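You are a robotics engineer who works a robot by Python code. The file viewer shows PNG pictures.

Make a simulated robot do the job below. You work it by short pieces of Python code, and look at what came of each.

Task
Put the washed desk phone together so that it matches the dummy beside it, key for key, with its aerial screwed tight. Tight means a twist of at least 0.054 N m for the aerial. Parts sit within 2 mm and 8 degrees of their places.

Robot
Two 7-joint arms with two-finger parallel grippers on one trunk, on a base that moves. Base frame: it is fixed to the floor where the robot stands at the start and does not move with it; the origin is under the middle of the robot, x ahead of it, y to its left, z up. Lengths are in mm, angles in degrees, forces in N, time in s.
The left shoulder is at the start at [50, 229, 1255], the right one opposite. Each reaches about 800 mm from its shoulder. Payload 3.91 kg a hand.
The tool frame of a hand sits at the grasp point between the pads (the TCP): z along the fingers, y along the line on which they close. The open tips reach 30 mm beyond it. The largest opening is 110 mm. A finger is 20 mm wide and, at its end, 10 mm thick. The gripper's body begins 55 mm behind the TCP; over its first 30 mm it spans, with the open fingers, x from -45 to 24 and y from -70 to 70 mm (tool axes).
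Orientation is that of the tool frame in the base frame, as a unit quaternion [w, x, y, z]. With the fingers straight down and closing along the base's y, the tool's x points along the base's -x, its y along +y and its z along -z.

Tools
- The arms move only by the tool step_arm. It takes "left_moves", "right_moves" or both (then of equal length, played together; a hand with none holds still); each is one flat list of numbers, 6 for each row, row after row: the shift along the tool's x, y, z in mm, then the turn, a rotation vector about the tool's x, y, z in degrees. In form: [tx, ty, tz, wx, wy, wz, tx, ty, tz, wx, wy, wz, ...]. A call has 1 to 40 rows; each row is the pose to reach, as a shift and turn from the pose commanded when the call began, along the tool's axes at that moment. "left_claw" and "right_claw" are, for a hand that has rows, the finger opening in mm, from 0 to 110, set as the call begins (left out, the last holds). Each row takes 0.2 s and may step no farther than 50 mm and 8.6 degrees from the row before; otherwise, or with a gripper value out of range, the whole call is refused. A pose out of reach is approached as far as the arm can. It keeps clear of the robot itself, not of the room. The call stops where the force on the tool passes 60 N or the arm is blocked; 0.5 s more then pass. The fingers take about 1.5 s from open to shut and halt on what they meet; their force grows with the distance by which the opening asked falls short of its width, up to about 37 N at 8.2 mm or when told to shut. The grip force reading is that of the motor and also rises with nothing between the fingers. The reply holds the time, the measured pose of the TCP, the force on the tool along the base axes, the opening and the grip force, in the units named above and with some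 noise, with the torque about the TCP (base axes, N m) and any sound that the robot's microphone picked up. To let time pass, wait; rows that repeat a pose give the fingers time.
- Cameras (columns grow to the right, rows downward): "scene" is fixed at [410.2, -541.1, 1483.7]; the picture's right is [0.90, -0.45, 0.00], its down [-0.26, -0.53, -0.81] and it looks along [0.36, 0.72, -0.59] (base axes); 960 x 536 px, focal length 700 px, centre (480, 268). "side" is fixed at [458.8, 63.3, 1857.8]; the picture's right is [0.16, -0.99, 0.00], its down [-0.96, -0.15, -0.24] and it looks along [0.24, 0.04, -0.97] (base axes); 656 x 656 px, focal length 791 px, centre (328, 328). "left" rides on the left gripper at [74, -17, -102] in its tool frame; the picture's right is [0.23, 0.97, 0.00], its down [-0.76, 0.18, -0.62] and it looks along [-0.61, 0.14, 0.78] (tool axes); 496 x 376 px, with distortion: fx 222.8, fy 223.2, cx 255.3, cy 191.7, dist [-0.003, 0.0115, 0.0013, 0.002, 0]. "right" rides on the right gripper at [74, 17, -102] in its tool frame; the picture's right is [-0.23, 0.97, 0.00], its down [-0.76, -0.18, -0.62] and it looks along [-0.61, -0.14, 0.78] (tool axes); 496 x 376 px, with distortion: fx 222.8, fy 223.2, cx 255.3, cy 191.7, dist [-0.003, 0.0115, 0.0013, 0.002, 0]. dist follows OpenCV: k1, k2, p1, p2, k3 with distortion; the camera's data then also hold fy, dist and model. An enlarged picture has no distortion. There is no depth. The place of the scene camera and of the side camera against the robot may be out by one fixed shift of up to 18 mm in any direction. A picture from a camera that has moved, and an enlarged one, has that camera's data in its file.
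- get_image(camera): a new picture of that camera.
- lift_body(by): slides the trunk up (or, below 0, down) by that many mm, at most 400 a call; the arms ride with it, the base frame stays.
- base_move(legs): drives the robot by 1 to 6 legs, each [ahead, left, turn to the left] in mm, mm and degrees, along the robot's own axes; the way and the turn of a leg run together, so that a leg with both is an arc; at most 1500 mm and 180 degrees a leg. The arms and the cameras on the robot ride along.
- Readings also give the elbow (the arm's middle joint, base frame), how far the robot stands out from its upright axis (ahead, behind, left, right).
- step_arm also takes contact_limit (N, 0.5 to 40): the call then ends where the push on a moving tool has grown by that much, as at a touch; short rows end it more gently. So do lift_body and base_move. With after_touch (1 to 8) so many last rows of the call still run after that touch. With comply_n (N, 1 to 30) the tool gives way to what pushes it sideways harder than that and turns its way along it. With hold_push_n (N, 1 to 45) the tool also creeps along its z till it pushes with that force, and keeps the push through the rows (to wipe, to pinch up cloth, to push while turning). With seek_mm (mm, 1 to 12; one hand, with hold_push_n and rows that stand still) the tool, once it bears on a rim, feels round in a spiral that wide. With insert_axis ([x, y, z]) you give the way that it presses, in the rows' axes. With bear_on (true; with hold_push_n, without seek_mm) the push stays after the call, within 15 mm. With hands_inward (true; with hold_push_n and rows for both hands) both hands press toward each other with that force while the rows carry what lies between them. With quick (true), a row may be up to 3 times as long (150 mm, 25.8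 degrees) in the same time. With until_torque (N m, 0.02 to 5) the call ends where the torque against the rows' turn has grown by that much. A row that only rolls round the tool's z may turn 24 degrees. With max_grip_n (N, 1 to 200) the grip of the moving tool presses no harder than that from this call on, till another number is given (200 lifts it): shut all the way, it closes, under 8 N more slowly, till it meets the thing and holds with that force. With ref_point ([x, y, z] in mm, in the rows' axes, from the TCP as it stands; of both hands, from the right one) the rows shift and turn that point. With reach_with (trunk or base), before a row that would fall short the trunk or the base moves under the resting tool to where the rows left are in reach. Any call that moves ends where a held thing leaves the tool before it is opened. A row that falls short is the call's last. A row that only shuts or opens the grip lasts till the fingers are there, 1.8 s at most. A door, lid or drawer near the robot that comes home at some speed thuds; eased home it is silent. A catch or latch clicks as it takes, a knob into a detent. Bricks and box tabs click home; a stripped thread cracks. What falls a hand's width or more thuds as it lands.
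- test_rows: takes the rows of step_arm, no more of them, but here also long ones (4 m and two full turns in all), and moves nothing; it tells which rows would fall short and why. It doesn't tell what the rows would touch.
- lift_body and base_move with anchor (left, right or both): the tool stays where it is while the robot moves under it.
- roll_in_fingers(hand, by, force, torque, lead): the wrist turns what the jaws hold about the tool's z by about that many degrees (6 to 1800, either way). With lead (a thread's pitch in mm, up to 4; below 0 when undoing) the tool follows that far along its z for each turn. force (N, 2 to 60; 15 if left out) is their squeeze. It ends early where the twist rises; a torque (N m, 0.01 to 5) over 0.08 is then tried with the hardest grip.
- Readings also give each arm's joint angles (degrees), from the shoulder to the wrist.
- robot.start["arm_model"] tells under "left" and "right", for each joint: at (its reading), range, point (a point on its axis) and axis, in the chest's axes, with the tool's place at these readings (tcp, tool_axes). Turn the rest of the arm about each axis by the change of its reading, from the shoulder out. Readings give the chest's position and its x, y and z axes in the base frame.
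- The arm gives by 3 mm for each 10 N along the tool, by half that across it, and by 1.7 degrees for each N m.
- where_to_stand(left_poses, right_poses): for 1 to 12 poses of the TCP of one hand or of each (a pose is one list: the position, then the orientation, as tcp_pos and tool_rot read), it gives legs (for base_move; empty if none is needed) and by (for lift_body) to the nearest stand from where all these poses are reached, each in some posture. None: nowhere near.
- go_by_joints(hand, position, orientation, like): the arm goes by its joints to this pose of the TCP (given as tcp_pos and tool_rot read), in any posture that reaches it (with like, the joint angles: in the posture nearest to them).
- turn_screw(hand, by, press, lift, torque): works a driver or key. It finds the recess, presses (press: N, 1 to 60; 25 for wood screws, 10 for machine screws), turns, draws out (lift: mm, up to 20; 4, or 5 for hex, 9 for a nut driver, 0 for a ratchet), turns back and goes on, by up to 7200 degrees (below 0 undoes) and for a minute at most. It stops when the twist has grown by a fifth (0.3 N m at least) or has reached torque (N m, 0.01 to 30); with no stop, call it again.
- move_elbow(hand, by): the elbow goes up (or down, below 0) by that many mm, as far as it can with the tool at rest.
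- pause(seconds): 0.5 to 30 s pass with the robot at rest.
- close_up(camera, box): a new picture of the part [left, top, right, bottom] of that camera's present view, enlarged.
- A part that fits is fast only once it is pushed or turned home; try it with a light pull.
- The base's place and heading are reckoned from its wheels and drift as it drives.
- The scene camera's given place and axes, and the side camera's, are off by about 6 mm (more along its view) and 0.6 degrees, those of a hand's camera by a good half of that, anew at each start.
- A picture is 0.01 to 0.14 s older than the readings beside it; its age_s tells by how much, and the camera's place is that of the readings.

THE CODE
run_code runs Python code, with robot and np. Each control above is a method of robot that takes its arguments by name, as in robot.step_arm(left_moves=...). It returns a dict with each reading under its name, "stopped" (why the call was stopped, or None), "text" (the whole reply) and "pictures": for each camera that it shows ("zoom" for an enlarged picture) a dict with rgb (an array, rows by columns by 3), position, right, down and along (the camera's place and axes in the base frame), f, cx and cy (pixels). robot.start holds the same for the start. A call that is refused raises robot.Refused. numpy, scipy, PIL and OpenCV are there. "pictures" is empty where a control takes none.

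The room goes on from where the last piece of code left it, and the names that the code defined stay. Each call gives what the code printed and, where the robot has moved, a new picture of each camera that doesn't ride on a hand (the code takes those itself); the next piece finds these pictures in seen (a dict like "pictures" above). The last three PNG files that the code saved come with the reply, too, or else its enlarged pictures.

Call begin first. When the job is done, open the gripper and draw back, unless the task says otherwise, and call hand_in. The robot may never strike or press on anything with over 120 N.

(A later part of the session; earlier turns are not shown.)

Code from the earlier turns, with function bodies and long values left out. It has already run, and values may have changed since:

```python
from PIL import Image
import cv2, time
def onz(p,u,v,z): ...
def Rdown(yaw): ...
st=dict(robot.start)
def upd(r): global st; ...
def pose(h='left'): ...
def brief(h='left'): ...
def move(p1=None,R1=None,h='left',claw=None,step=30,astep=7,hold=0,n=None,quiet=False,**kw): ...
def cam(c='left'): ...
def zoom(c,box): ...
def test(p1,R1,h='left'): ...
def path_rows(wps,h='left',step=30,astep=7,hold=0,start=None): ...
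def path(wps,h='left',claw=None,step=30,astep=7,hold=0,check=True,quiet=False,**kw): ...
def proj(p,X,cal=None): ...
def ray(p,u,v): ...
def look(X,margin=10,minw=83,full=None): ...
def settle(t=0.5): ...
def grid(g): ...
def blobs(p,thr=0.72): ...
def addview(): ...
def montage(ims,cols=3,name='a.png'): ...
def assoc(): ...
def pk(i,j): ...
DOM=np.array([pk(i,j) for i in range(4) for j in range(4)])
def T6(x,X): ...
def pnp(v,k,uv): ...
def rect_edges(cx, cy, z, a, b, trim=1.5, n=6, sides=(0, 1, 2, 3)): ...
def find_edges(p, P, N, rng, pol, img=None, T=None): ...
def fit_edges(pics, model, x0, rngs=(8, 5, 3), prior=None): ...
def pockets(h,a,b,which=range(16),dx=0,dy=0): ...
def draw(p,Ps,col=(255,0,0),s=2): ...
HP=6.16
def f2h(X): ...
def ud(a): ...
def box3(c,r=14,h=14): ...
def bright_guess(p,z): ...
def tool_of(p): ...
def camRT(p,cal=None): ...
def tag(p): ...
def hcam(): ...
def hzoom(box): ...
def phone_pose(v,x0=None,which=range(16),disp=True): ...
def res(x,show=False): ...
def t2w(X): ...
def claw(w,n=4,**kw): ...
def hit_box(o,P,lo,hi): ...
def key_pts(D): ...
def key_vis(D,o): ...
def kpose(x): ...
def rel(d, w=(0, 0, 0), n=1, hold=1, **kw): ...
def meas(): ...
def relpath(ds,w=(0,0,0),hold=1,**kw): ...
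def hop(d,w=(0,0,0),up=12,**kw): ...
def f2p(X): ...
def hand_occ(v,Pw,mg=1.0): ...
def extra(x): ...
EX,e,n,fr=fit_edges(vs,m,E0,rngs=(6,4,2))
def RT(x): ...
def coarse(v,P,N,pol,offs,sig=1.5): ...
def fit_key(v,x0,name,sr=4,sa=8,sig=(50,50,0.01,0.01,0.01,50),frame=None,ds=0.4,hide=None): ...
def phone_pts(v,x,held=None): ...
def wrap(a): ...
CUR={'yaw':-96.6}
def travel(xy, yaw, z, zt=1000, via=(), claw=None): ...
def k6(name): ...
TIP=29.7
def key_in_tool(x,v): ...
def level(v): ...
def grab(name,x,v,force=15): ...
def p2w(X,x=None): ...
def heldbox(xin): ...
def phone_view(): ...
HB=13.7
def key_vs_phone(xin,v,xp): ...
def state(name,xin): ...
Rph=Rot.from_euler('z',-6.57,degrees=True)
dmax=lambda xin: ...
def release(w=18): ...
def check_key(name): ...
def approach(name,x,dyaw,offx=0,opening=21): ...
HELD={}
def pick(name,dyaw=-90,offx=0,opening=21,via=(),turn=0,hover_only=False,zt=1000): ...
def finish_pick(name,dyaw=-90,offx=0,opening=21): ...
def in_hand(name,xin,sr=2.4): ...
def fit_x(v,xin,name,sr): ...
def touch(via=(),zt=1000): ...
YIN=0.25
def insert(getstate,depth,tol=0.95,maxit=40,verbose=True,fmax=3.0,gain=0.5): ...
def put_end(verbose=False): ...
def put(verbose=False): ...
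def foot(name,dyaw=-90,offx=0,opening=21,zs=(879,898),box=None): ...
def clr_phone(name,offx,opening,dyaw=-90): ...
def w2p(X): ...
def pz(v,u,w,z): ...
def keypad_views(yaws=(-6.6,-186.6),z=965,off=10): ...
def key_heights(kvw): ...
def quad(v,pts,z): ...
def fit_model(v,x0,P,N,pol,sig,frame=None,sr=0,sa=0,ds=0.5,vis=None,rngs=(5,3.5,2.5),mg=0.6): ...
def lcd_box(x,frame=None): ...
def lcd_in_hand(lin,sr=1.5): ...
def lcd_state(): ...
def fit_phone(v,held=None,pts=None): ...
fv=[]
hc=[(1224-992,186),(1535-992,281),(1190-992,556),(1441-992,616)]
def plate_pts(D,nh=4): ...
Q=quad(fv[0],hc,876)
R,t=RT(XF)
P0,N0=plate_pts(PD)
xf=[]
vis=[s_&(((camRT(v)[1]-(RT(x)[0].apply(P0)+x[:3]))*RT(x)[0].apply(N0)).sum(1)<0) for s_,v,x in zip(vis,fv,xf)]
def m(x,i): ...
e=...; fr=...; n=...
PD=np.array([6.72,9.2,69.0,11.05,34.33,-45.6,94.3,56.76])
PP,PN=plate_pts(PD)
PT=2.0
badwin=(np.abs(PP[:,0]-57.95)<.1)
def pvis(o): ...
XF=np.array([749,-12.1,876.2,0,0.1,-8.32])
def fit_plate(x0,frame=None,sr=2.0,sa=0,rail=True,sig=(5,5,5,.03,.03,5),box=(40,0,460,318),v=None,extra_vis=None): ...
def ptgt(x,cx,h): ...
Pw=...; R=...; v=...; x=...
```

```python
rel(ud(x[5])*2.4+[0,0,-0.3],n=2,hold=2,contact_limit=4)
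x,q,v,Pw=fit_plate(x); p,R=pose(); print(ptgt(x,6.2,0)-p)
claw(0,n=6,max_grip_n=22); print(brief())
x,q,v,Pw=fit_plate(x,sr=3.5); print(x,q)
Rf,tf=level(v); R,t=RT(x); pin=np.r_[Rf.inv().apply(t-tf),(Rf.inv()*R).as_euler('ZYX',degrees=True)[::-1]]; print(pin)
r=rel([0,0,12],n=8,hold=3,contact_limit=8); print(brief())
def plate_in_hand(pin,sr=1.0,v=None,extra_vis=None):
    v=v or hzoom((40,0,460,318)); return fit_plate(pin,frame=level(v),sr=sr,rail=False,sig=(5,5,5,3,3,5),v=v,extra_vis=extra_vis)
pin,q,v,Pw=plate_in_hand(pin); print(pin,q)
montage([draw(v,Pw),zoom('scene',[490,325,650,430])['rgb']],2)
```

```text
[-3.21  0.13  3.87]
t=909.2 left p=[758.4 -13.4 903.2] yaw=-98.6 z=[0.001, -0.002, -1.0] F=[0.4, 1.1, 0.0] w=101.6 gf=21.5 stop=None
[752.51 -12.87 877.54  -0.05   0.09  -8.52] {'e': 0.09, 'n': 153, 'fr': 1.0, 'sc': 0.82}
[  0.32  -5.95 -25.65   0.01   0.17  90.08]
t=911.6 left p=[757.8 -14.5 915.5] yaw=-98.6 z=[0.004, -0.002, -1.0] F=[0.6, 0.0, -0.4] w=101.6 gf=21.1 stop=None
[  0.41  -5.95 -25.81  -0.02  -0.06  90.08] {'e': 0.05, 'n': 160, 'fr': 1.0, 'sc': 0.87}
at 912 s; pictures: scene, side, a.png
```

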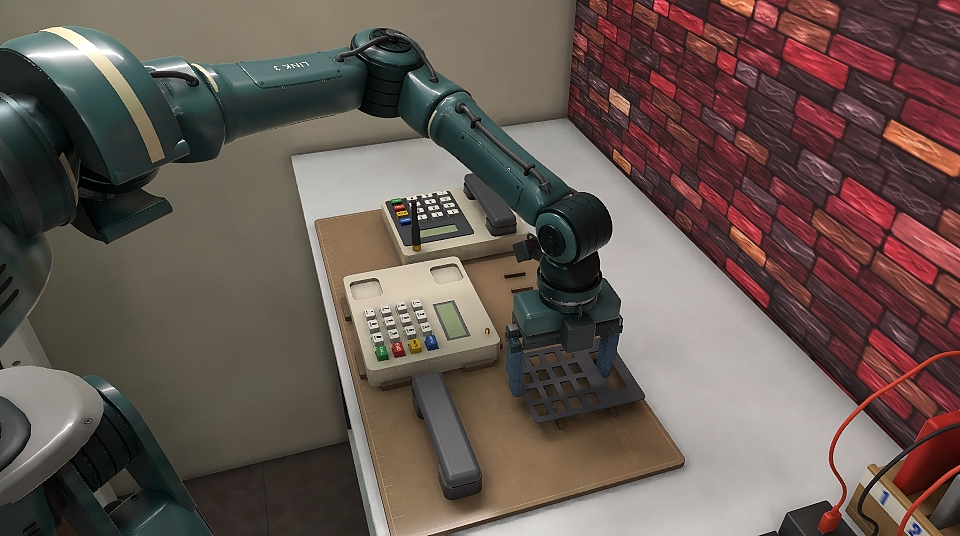

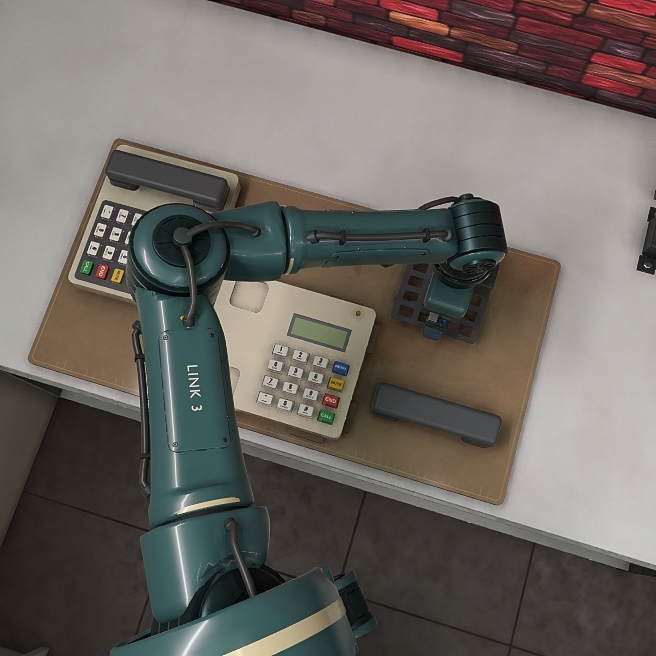

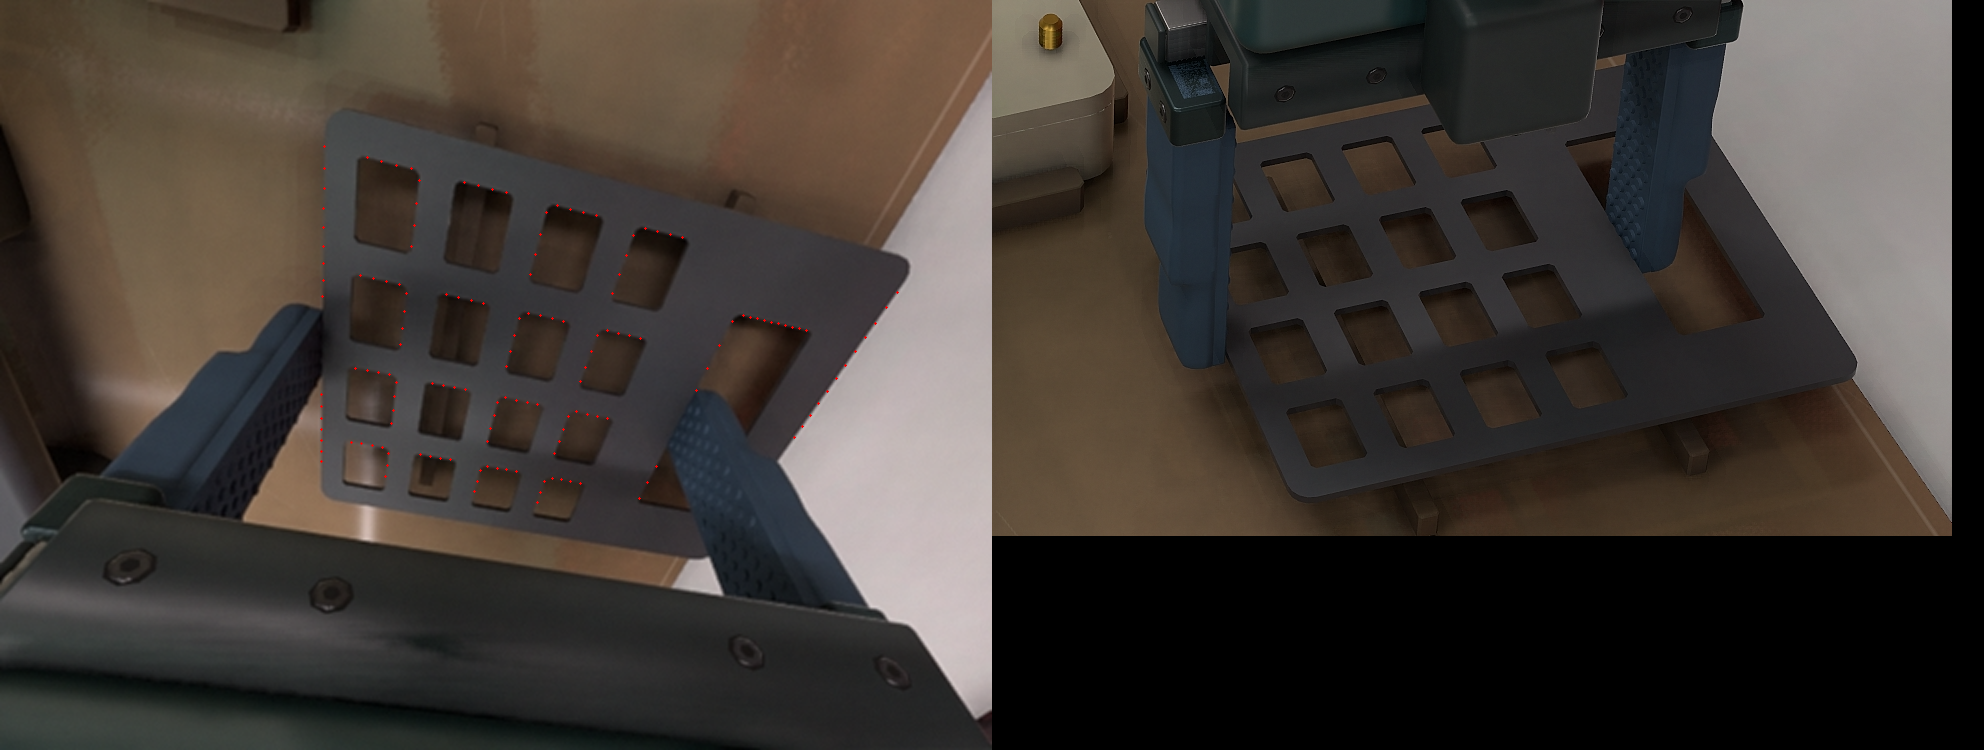

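```python
p,R=pose(); path([([p[0],p[1],1000],R)],step=12)
c=p2w([6,0,0]); path([([690,50,1000],Rdown(-97.5)),([c[0],c[1],990],Rdown(-96.6))],step=15); path([([c[0],c[1],955],Rdown(-96.6))],step=8,hold=2); CUR['yaw']=-96.6
pin,q,v,Pw=plate_in_hand(pin); print(pin,q)
def phone_pts2(v,x,held):
    P,N,pol=extra(EX); R,t=RT(x); Pw=R.apply(P)+t
    Rf,tf=level(v); Rq,tq=RT(pin); toP=lambda X:Rq.inv().apply(Rf.inv().apply(X-tf)-tq)
    s_=~hand_occ(v,Pw,1.5)&~hit_box(toP(camRT(v)[1]),toP(Pw),[-47.5,-58.5,-3],[96,58.5,1])
    uv=proj(v,Pw); H,W_=v['rgb'].shape[:2]; s_&=(uv[:,0]>4)&(uv[:,0]<W_-4)&(uv[:,1]>4)&(uv[:,1]<H-4)&((Pw-camRT(v)[1])@camRT(v)[0][:,2]>20)
    return P[s_],N[s_],pol[s_]
CAPH=HB+0.6
def plate_state():
    v=hzoom([70,0,496,323]); xp,q,Pw=fit_phone(v,None,phone_pts2); assert q['fr']>0.75 and q['n']>30,q
    Rf,tf=level(v); R,t=RT(pin); Rp,tp_=RT(xp)
    b=Rp.inv().apply(Rf.apply(R.apply([0,0,-PT])+t)+tf-tp_); e=(Rp.inv()*Rf*R).as_euler('ZYX',degrees=True)[::-1]
    HELD['q']=q
    return b-[0,0,CAPH],e,xp,v,Pw
for h in (8,4,3):
    d,e,xp,v,Pw=plate_state(); print(d,e,xp,HELD['q']); r=rel(Rph.apply([-d[0]*.7,-d[1]*.7,h-d[2]]),Rph.apply(-e*(np.abs(e)>0.15)),n=3,hold=2,contact_limit=4)
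d,e,xp,v,Pw=plate_state(); print(d,e,xp,HELD['q'])
v2=look(box3(p2w([0,0,15],xp),r=48,h=3),margin=0)
montage([draw(v,Pw),cv2.resize(v2['rgb'],None,fx=2,fy=2,interpolation=cv2.INTER_CUBIC)],2)
```

```text
t=913.6 left p=[ 757.3  -14.8 1000.3] yaw=-98.6 z=[0.002, 0.001, -1.0] F=[-0.1, 0.4, -0.3] w=101.6 gf=21.0 stop=None
t=917.1 left p=[618.  142.5 989.4] yaw=-96.5 z=[0.003, -0.0, -1.0] F=[-0.5, -0.5, 0.3] w=101.6 gf=20.7 stop=None
t=918.6 left p=[616.4 137.9 954.8] yaw=-96.5 z=[0.003, -0.0, -1.0] F=[0.2, -0.3, -0.7] w=101.6 gf=21.1 stop=None
[  0.36  -5.99 -26.04   0.15   0.    90.11] {'e': 0.08, 'n': 157, 'fr': 0.99, 'sc': 0.84}
[-0.04 -2.22 20.97] [ 0.02 -0.44  0.19] [610.71 140.41 891.47   0.     0.12  -6.56] {'e': 0.01, 'n': 33, 'fr': 1.0}
[ 0.01 -0.6   9.03] [ 0.21  0.14 -0.37] [611.74 140.73 890.98   0.02   0.13  -6.65] {'e': 0.03, 'n': 55, 'fr': 1.0}
[-0.01 -0.15  2.61] [-0.33  0.35  0.16] [610.98 141.61 891.22  -0.02   0.13  -6.53] {'e': 0.03, 'n': 51, 'fr': 1.0}
[0.27 0.77 3.73] [0.21 0.27 0.14] [609.94 141.44 891.89   0.02   0.15  -6.68] {'e': 0.05, 'n': 56, 'fr': 1.0}
at 922 s; pictures: scene, side, a.png
```

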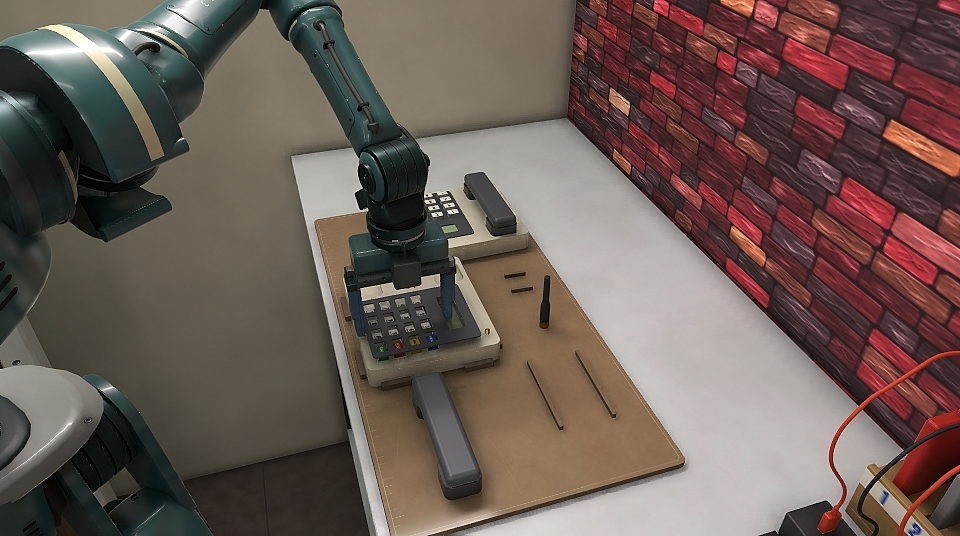

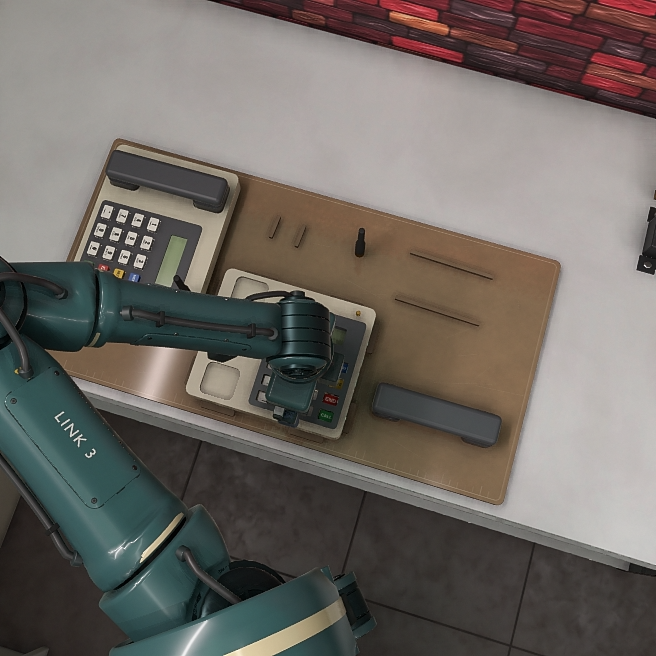

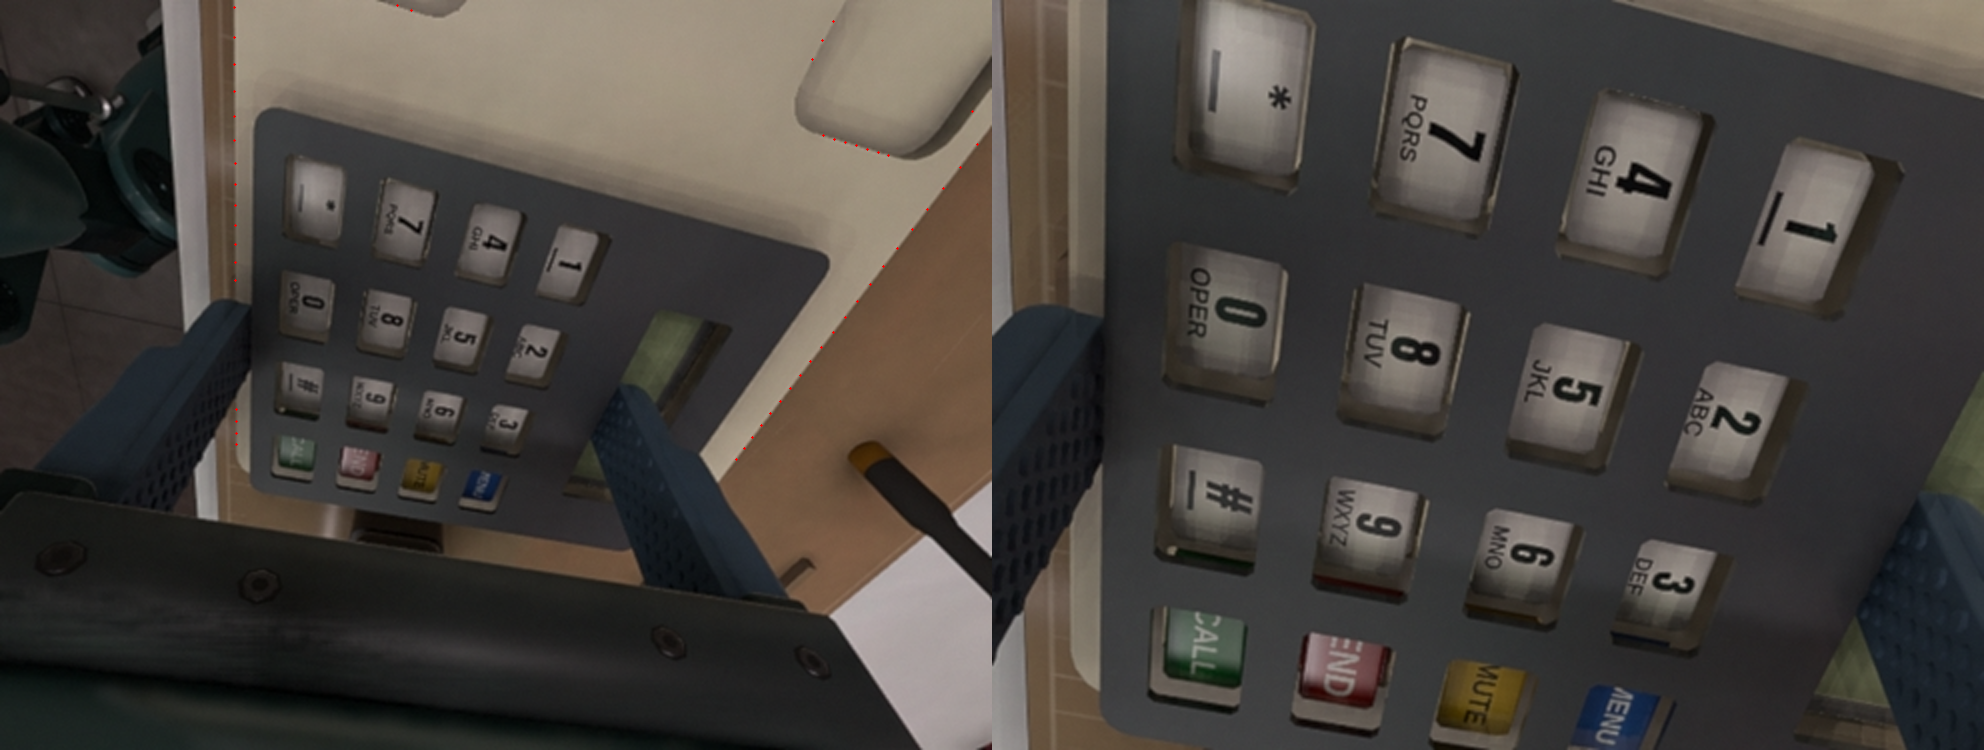

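```python
ok,d,v,Pw=insert(plate_state,4.0,maxit=22,gain=0.45,tol=0.7); print(ok,brief())
pin_,q,v,Pw=plate_in_hand(pin); print(pin_,q)
montage([draw(v,Pw),zoom('scene',[340,270,510,390])['rgb']],2)
```

```text
0 d=[0.27 0.77 3.73] e=[0.21 0.27 0.14] F=[ 0.3 -0.1  0.3]
  1 d=[0.22 0.74 0.94] e=[0.21 0.28 0.14] F=[-0.3  0.1  0.2]
  2 d=[-0.11 -0.36 -0.16] e=[0.22 0.28 0.19] F=[ 0.6 -0.4 -0.5]
  3 d=[ 0.15  0.82 -0.22] e=[0.21 0.27 0.14] F=[ 0.7 -0.2  0. ]
  4 d=[ 0.16  0.75 -0.21] e=[0.21 0.27 0.13] F=[-0.1 -0.3 -0.2]
  5 d=[-0.12 -0.25  0.65] e=[0.21 0.28 0.16] F=[ 0.1  0.5 -1.1]
  6 d=[-0.09 -0.23 -0.45] e=[0.22 0.28 0.19] F=[-0.1  0.   0.4]
  7 d=[-0.09 -0.25 -1.6 ] e=[0.22 0.29 0.19] F=[ 0.4  0.3 -0.8]
  8 d=[-0.08 -0.23 -1.54] e=[0.22 0.29 0.19] F=[ 0.9 -0.7 -0.5]
  9 d=[-0.11 -0.2  -2.67] e=[0.21 0.28 0.17] F=[ 0.3  0.3 -0.4]
  10 d=[-0.12 -0.24 -3.81] e=[0.21 0.28 0.19] F=[ 1.  -0.2  0.1]
True t=932.2 left p=[616.8 139.8 930.5] yaw=-96.6 z=[-0.01, 0.005, -1.0] F=[1.0, -0.2, 0.1] w=101.6 gf=20.9 stop=None
[  0.91  -5.2  -24.23  -1.35  -0.39  90.17] {'e': 0.45, 'n': 157, 'fr': 0.8, 'sc': 0.91}
at 932 s; pictures: scene, side, a.png
```

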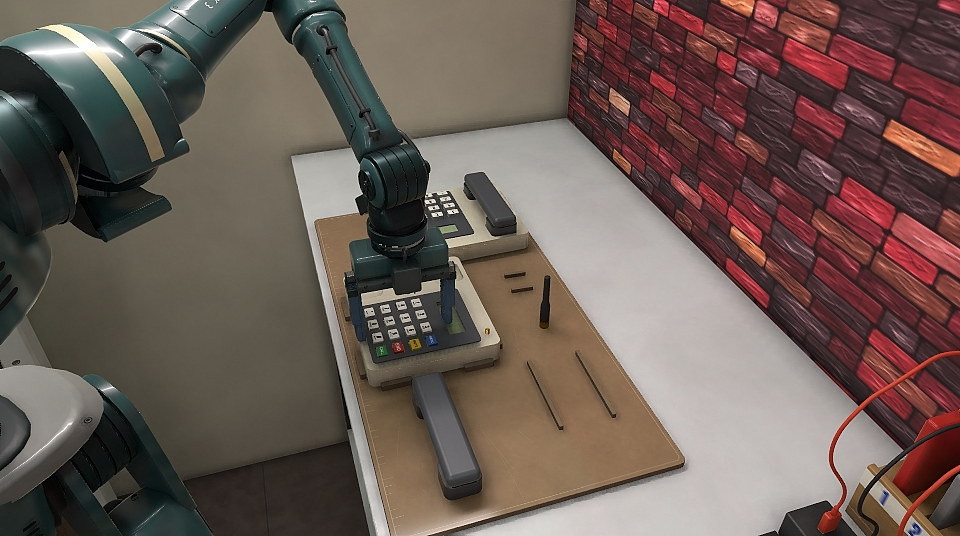

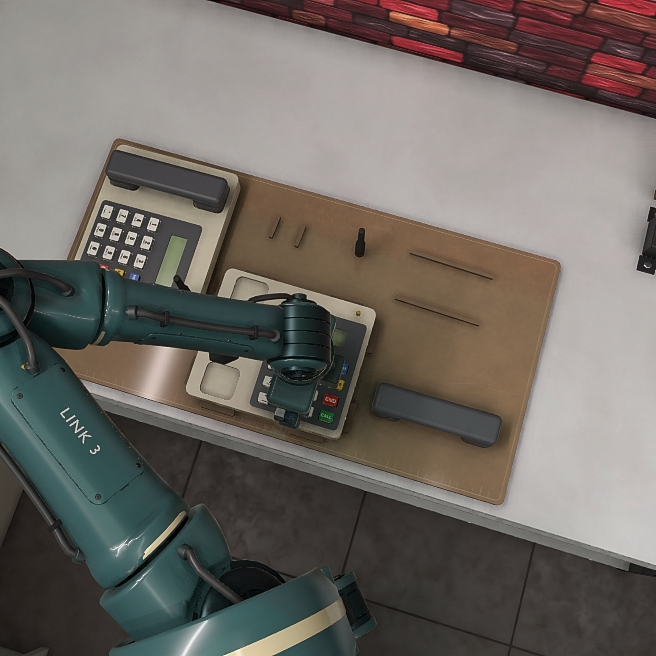

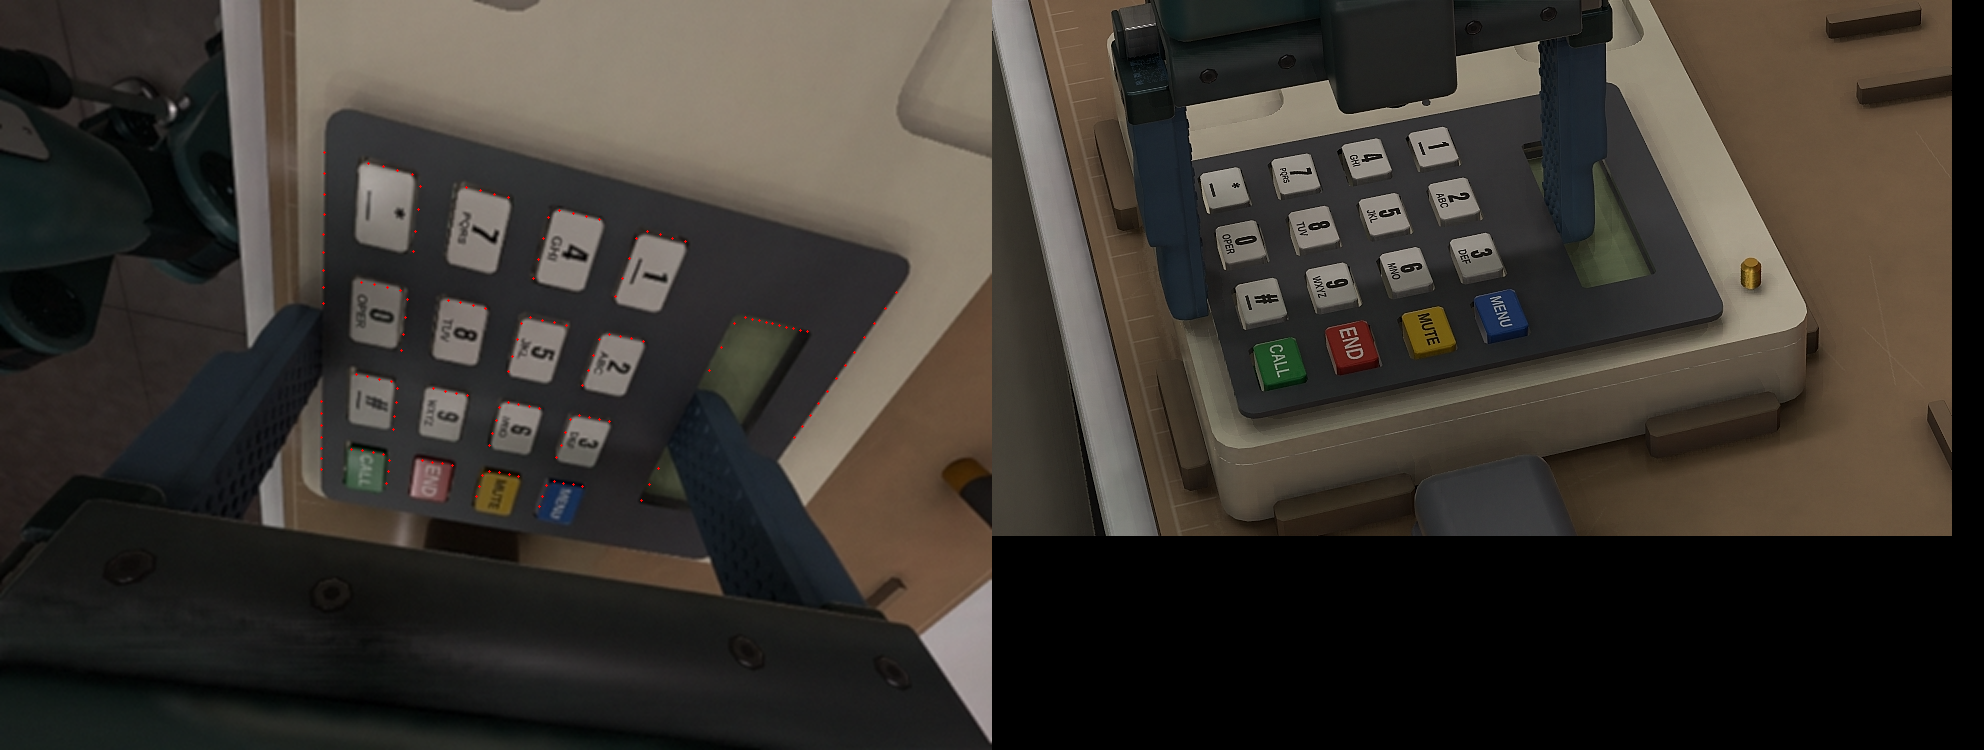

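```python
def sounds(r): return [l for l in r['text'].split('\n') if any(k in l.lower() for k in('sound','click','heard','thud','micro'))]
for i in range(6):
    d,e,xp,v,Pw=plate_state(); F=st['left_contact_force']; print(d,F)
    if F[2]>2 or d[2]<-6.2: break
    r=rel(Rph.apply([-d[0]*.3,-d[1]*.3,-0.8]),hold=3,contact_limit=4); print(sounds(r))
r=claw(109,n=6); print(sounds(r),brief()); r=rel([0,0,30],n=8,hold=2); print(sounds(r))
montage([cv2.resize(hzoom((40,0,460,318))['rgb'],None,fx=2,fy=2),zoom('scene',[340,270,510,390])['rgb']],2)
```

```text
[-0.11 -0.23 -3.81] [1.0, -0.2, 0.1]
[]
[-0.17 -0.22 -4.94] [0.0, -0.1, 0.2]
[]
[-0.2  -0.17 -6.06] [-0.3, 0.0, -1.2]
[]
[ 0.15  0.74 -6.54] [1.4, 0.3, 0.2]
[] t=937.1 left p=[617.3 141.7 927.3] yaw=-96.6 z=[-0.007, 0.005, -1.0] F=[0.9, -0.3, -0.1] w=108.3 gf=0.1 stop=None
[]
at 939 s; pictures: scene, side, a.png
```

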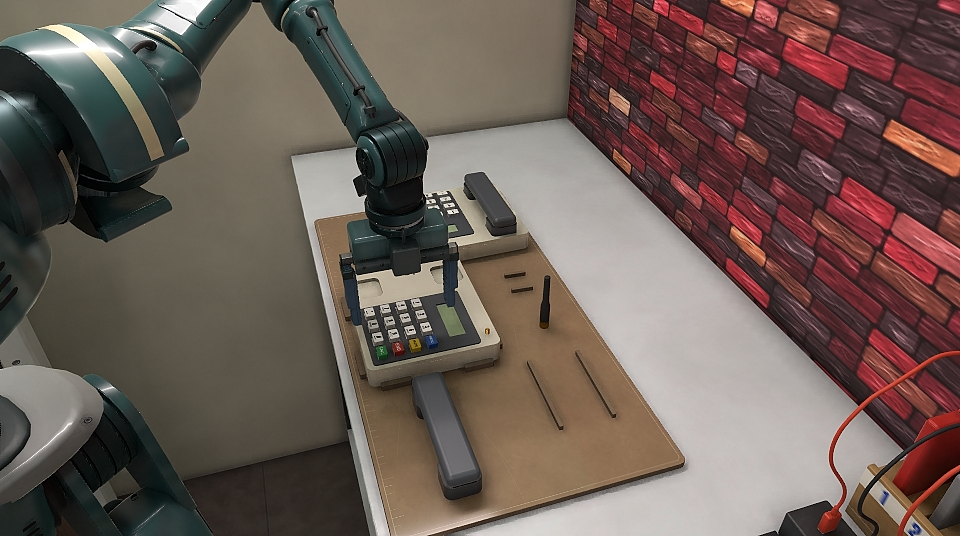

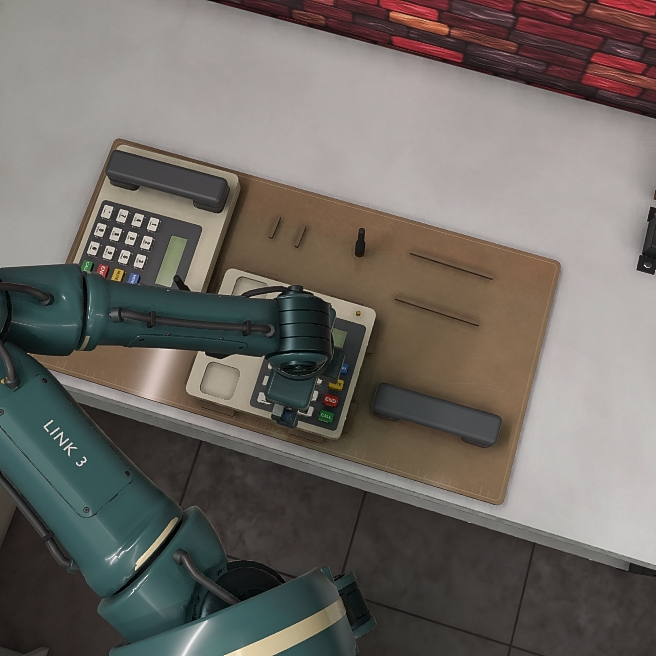

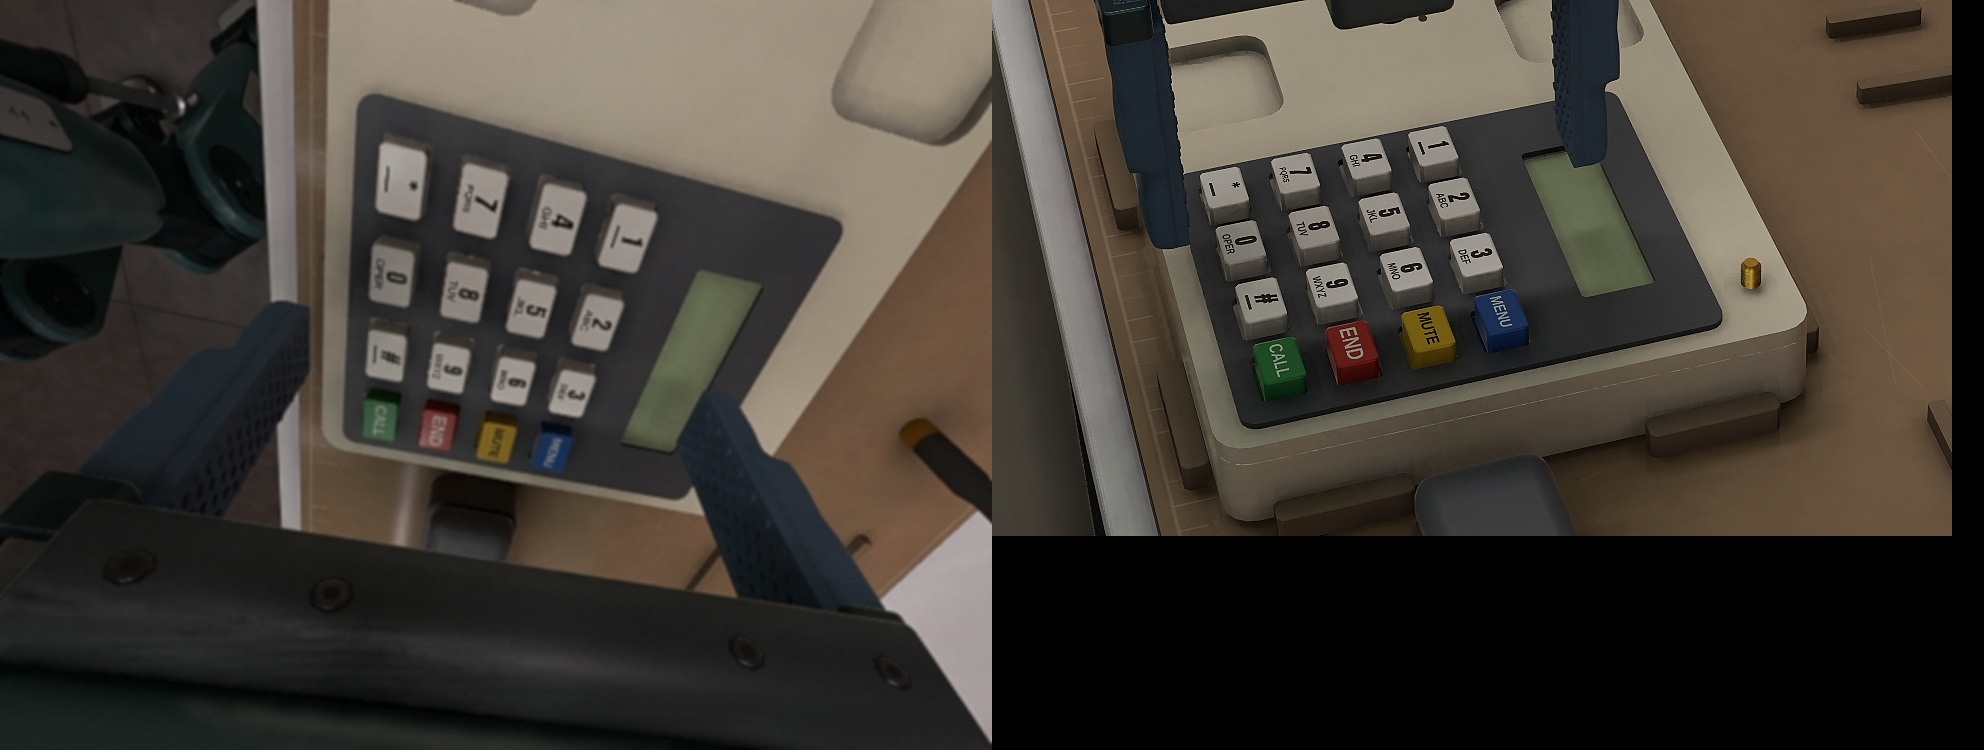

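```python
def phone_pts3(v,x,held):
    P,N,pol=extra(EX); R,t=RT(x); Pw=R.apply(P)+t; o=R.inv().apply(camRT(v)[1]-t)
    s_=~hand_occ(v,Pw,1.5)&~hit_box(o,P,[-47,-58,HP],[95.5,58,HP+3.5])&~hit_box(o,P,[-39,-49,HP],[39,49,CAPH+.5])
    if held is not None: s_&=~hit_box(v['tR'].inv().apply(camRT(v)[1]-v['tp']),v['tR'].inv().apply(Pw-v['tp']),*held)
    uv=proj(v,Pw); H,W_=v['rgb'].shape[:2]; s_&=(uv[:,0]>4)&(uv[:,0]<W_-4)&(uv[:,1]>4)&(uv[:,1]<H-4)&((Pw-camRT(v)[1])@camRT(v)[0][:,2]>20)
    return P[s_],N[s_],pol[s_]
notholes=np.arange(len(PP))>=256
def plate_on_phone(box=(60,0,496,330)):
    v=hzoom(box); xp,q,Pw=fit_phone(v,None,phone_pts3)
    ev=lambda o:notholes&~hit_box(o,PP,[-39,-49,0],[39,49,7])
    x,q2,_,Pw2=fit_plate([0,0,HP+PT,0,0,0],frame=RT(xp),sr=1,rail=False,sig=(5,5,5,.3,.3,5),v=v,extra_vis=ev)
    return x,q,q2,xp,v,np.vstack([Pw,Pw2])
def tcp_in_phone(xp): R,t=RT(xp); return R.inv().apply(pose()[0]-t)
def press_at(X,forces=(10,20,30)):
    move(p2w([X,-YIN,HP+PT+TIP+12]),Rdown(-6.57),claw=103,step=10,hold=3,quiet=True)
    for h in (8,3):
        x,q,q2,xp,v,Pw=plate_on_phone(); t=tcp_in_phone(xp); print(' plate',x,q,q2,'tcp',t)
        assert q['fr']>0.75 and abs(t[1])<(5 if h==8 else 2)
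        r=rel(Rph.apply([(X-t[0])*.7,(-YIN-t[1])*.7,HP+PT+TIP+h-t[2]]),n=3,hold=2,contact_limit=3); assert not r['stopped']
    r=rel([0,0,-7],n=7,hold=1,contact_limit=3); xp=plate_on_phone()[3]; t=tcp_in_phone(xp); print(' touch',t,sounds(r)); assert t[2]<HP+PT+TIP+2.5
    for f in forces:
        r=upd(robot.step_arm(left_moves=[0.]*6*10,hold_push_n=f)); x,q,q2,xp,v,Pw=plate_on_phone(); print(' push',f,st['left_contact_force'],st['left_ft_torque'],tcp_in_phone(xp),sounds(r),r['stopped'])
    HELD['last']=r['text']
    r=rel([0,0,22],n=6,hold=1); print(sounds(r))
    return v,Pw
travel(p2w([24,0,0]),-6.57,960,zt=965,claw=103)
v,Pw=press_at(24); print(HELD['last']); x,q,q2,xp,v2,Pw2=plate_on_phone(); print(x,q,q2)
montage([draw(v,Pw),draw(v2,Pw2)],2)
```

```text
plate [-0.26  0.49  7.89 -0.07 -0.01  0.07] {'e': 0.05, 'n': 109, 'fr': 1.0} {'e': 0.02, 'n': 52, 'fr': 1.0, 'sc': 0.99} tcp [23.66 -0.86 49.23]
 plate [-0.26  0.46  7.88 -0.03  0.01  0.08] {'e': 0.05, 'n': 105, 'fr': 1.0} {'e': 0.02, 'n': 49, 'fr': 1.0, 'sc': 0.99} tcp [24.04 -0.22 45.96]
 touch [23.93 -0.51 38.02] ['heard: snap']
 push 10 [-0.4, 0.6, 8.9] [0.08, -0.01, -0.03] [23.9  -0.62 37.76] [] None
 push 20 [-0.9, 2.7, 20.8] [0.01, 0.05, -0.04] [23.91 -0.61 37.72] [] None
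 push 30 [-0.4, 4.1, 30.7] [0.04, 0.13, -0.01] [23.89 -0.62 37.55] [] None
[]
t: 955.1
left_tcp_pos: [633.6, 138.8, 929.9]
left_tool_rot: [0.001, 0.06, 0.998, 0.0]
left_contact_force: [-0.4, 4.1, 30.7]
left_mean force: [-0.32, 4.08, 29.07]
left_ft_torque: [0.04, 0.13, -0.01]
left_gripper_width: 102.3
left_gripper_force: 0.0
left_joint angles: [58.2, 115.1, -93.7, 129.6, 78.4, -56.5, 70.2]
left_elbow: [562.7, 373.9, 1287.1]
right_tcp_pos: [247.4, -331.6, 1118.5]
right_tool_rot: [0.001, 0.496, 0.868, 0.001]
right_contact_force: [0.8, 0.2, 0.4]
right_mean force: [-0.02, -0.02, 0.12]
right_ft_torque: [-0.01, 0.0, 0.03]
right_gripper_width: 110.0
right_gripper_force: 0.2
right_joint angles: [93.9, 35.2, -79.7, 110.7, -82.5, 100.5, -103.4]
right_elbow: [-38.3, -396.8, 1249.5]
left joints allow a turn about the tool's z of: [240.0, -100.0]
trunk travel left (down, up): [-449.0, 54.0]
robot x, y, heading: [138.5, 71.7, -59.5]
stands out: [446.0, 295.0, 571.0, 456.0]
chest position: [137.4, 70.4, 1228.5]
chest axes: [[0.5104, -0.86, 0.0014], [0.86, 0.5104, 0.0022], [-0.0026, 0.0001, 1.0]]
[ 0.    0.07  7.96 -0.05 -0.05  0.07] {'e': 0.06, 'n': 108, 'fr': 1.0} {'e': 0.03, 'n': 55, 'fr': 1.0, 'sc': 0.99}
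at 957 s; pictures: scene, side, a.png
```

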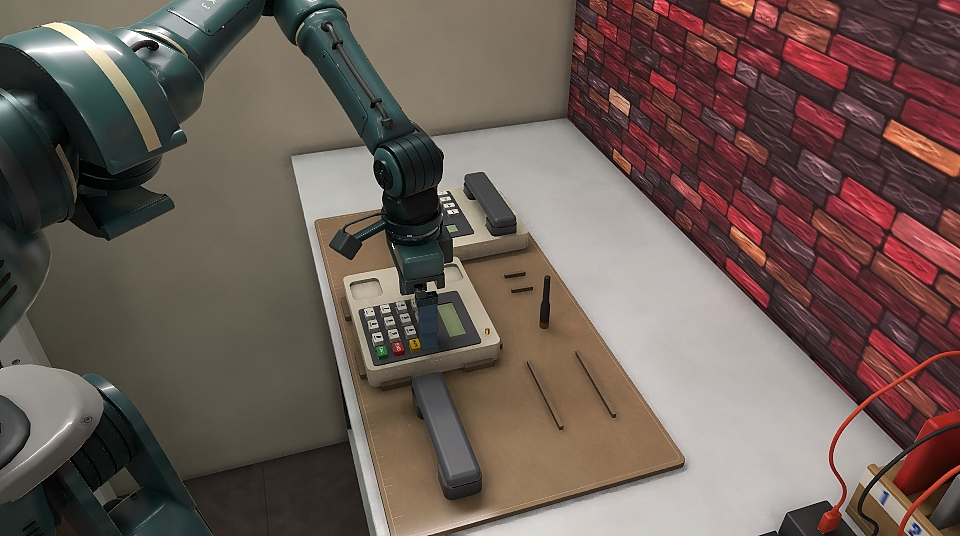

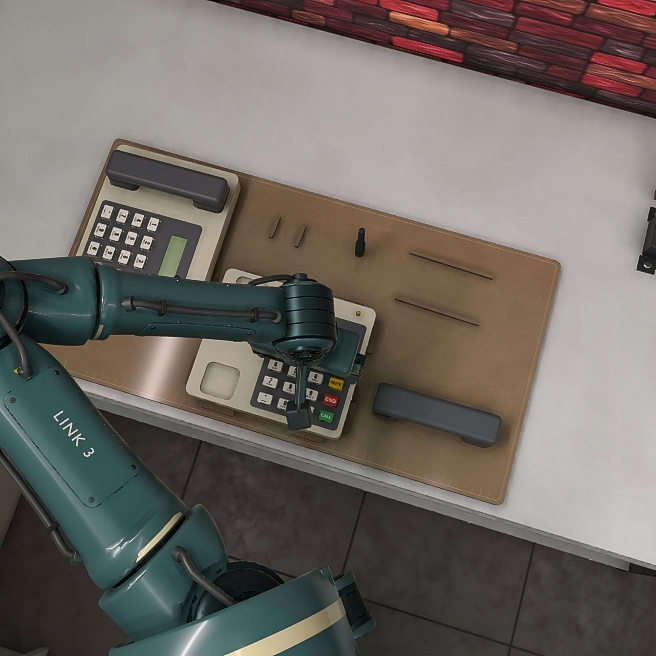

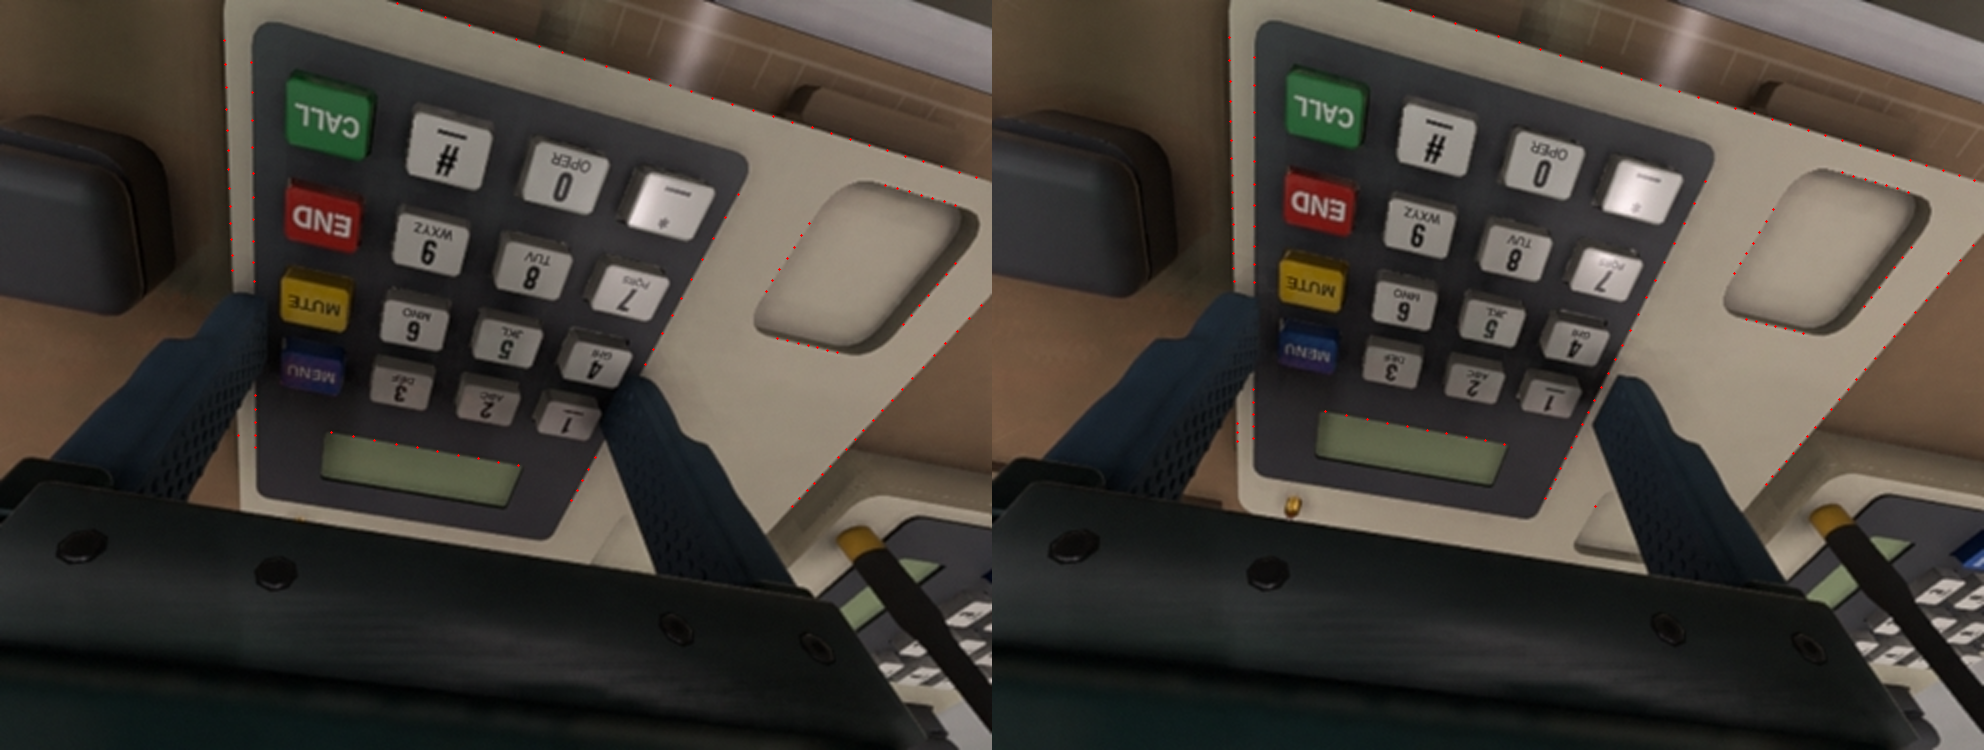

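```python
upd(robot.lift_body(by=25)); print(brief(),st['chest position'])
for X in (-26,80): 
    v,Pw=press_at(X,forces=(18,))
rel([0,0,15],n=3)
travel(p2w([6.2,0,0]),-96.57,945,zt=960,claw=110); claw(110,n=3)
for h in (6,2.0,0.5,0.5):
    x,q,q2,xp,v,Pw=plate_on_phone((70,0,496,323)); t=tcp_in_phone(xp); print(x,q,t)
    if h==0.5 and t[2]-HP-TIP<0.9: break
    r=rel(Rph.apply([(6.2-YIN-t[0])*.7,-t[1]*.7,HP+TIP+h-t[2]]),n=3,hold=2,contact_limit=3)
claw(0,n=6,max_grip_n=12); settle(1); print(brief())
if 100<st['left_gripper_width']<104.5:
    for i in range(4):
        r=rel([0,0,0.5],hold=5); x,q,q2,xp,v,Pw=plate_on_phone((70,0,496,323)); F=st['left_mean force']; print('pull',F,x,tcp_in_phone(xp),sounds(r),st['left_gripper_width'])
        if F[2]<-2.0: break
    rel([0,0,-0.5],hold=1)
claw(110,n=6); rel([0,0,30],n=6,hold=2)
x,q,q2,xp,v,Pw=plate_on_phone((70,0,496,323)); print(x,q,q2); Image.fromarray(draw(v,Pw)).save('a.png')
```

```text
t=957.9 left p=[637.1 139.  965.9] yaw=-6.7 z=[-0.002, 0.002, -1.0] F=[0.0, -0.7, 0.4] w=102.3 gf=0.0 stop=None [139.0, 69.9, 1252.9]
 plate [ 0.    0.06  7.93 -0.   -0.04  0.08] {'e': 0.03, 'n': 77, 'fr': 1.0} {'e': 0.01, 'n': 21, 'fr': 1.0, 'sc': 1.0} tcp [-29.19  -1.11  49.29]
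 plate [ 0.    0.08  7.9  -0.   -0.02  0.11] {'e': 0.04, 'n': 77, 'fr': 1.0} {'e': 0.01, 'n': 20, 'fr': 1.0, 'sc': 1.0} tcp [-27.04  -0.53  45.82]
 touch [-25.69  -0.12  38.03] []
 push 18 [-0.2, 3.6, 16.6] [-0.03, -0.03, 0.0] [-25.8   -0.11  37.83] [] None
[]
 plate [ 0.03  0.09  7.97 -0.14 -0.16  0.13] {'e': 0.06, 'n': 93, 'fr': 1.0} {'e': 0.03, 'n': 70, 'fr': 1.0, 'sc': 0.62} tcp [79.75 -1.84 50.54]
 plate [ 0.13 -0.02  7.99 -0.08 -0.09  0.2 ] {'e': 0.07, 'n': 90, 'fr': 1.0} {'e': 0.03, 'n': 69, 'fr': 1.0, 'sc': 0.62} tcp [80.48  0.43 45.08]
 touch [79.59 -0.07 38.11] []
 push 18 [-2.5, 4.1, 17.3] [0.01, 0.1, -0.01] [79.63 -0.09 37.82] [] None
[]
[ 0.11 -0.14  8.06 -0.02 -0.04  0.22] {'e': 0.06, 'n': 63, 'fr': 1.0} [ 5.59  0.41 52.29]
[-0.01 -0.03  7.87  0.05 -0.25  0.15] {'e': 0.04, 'n': 52, 'fr': 1.0} [ 5.85  1.36 41.41]
[-0.12  0.03  7.77  0.02 -0.35  0.09] {'e': 0.03, 'n': 52, 'fr': 1.0} [ 6.44  0.31 38.22]
[-0.03 -0.02  7.88  0.1  -0.24  0.13] {'e': 0.03, 'n': 49, 'fr': 1.0} [ 6.31 -0.72 36.35]
t=990.6 left p=[616.6 139.3 927.5] yaw=-96.3 z=[0.006, -0.0, -1.0] F=[-0.1, -0.1, -0.5] w=101.8 gf=10.9 stop=None
pull [0.19, -0.22, 0.01] [-0.03 -0.02  7.84  0.06 -0.26  0.15] [ 5.8  -0.92 36.18] [] 101.8
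pull [-0.54, -0.06, -2.61] [-0.01 -0.06  7.88  0.08 -0.22  0.16] [ 5.73 -0.93 36.39] [] 101.8
[ 0.02  0.04  7.83 -0.09 -0.15  0.13] {'e': 0.07, 'n': 106, 'fr': 1.0} {'e': 0.04, 'n': 88, 'fr': 1.0, 'sc': 0.98}
at 997 s; pictures: scene, side, a.png
```

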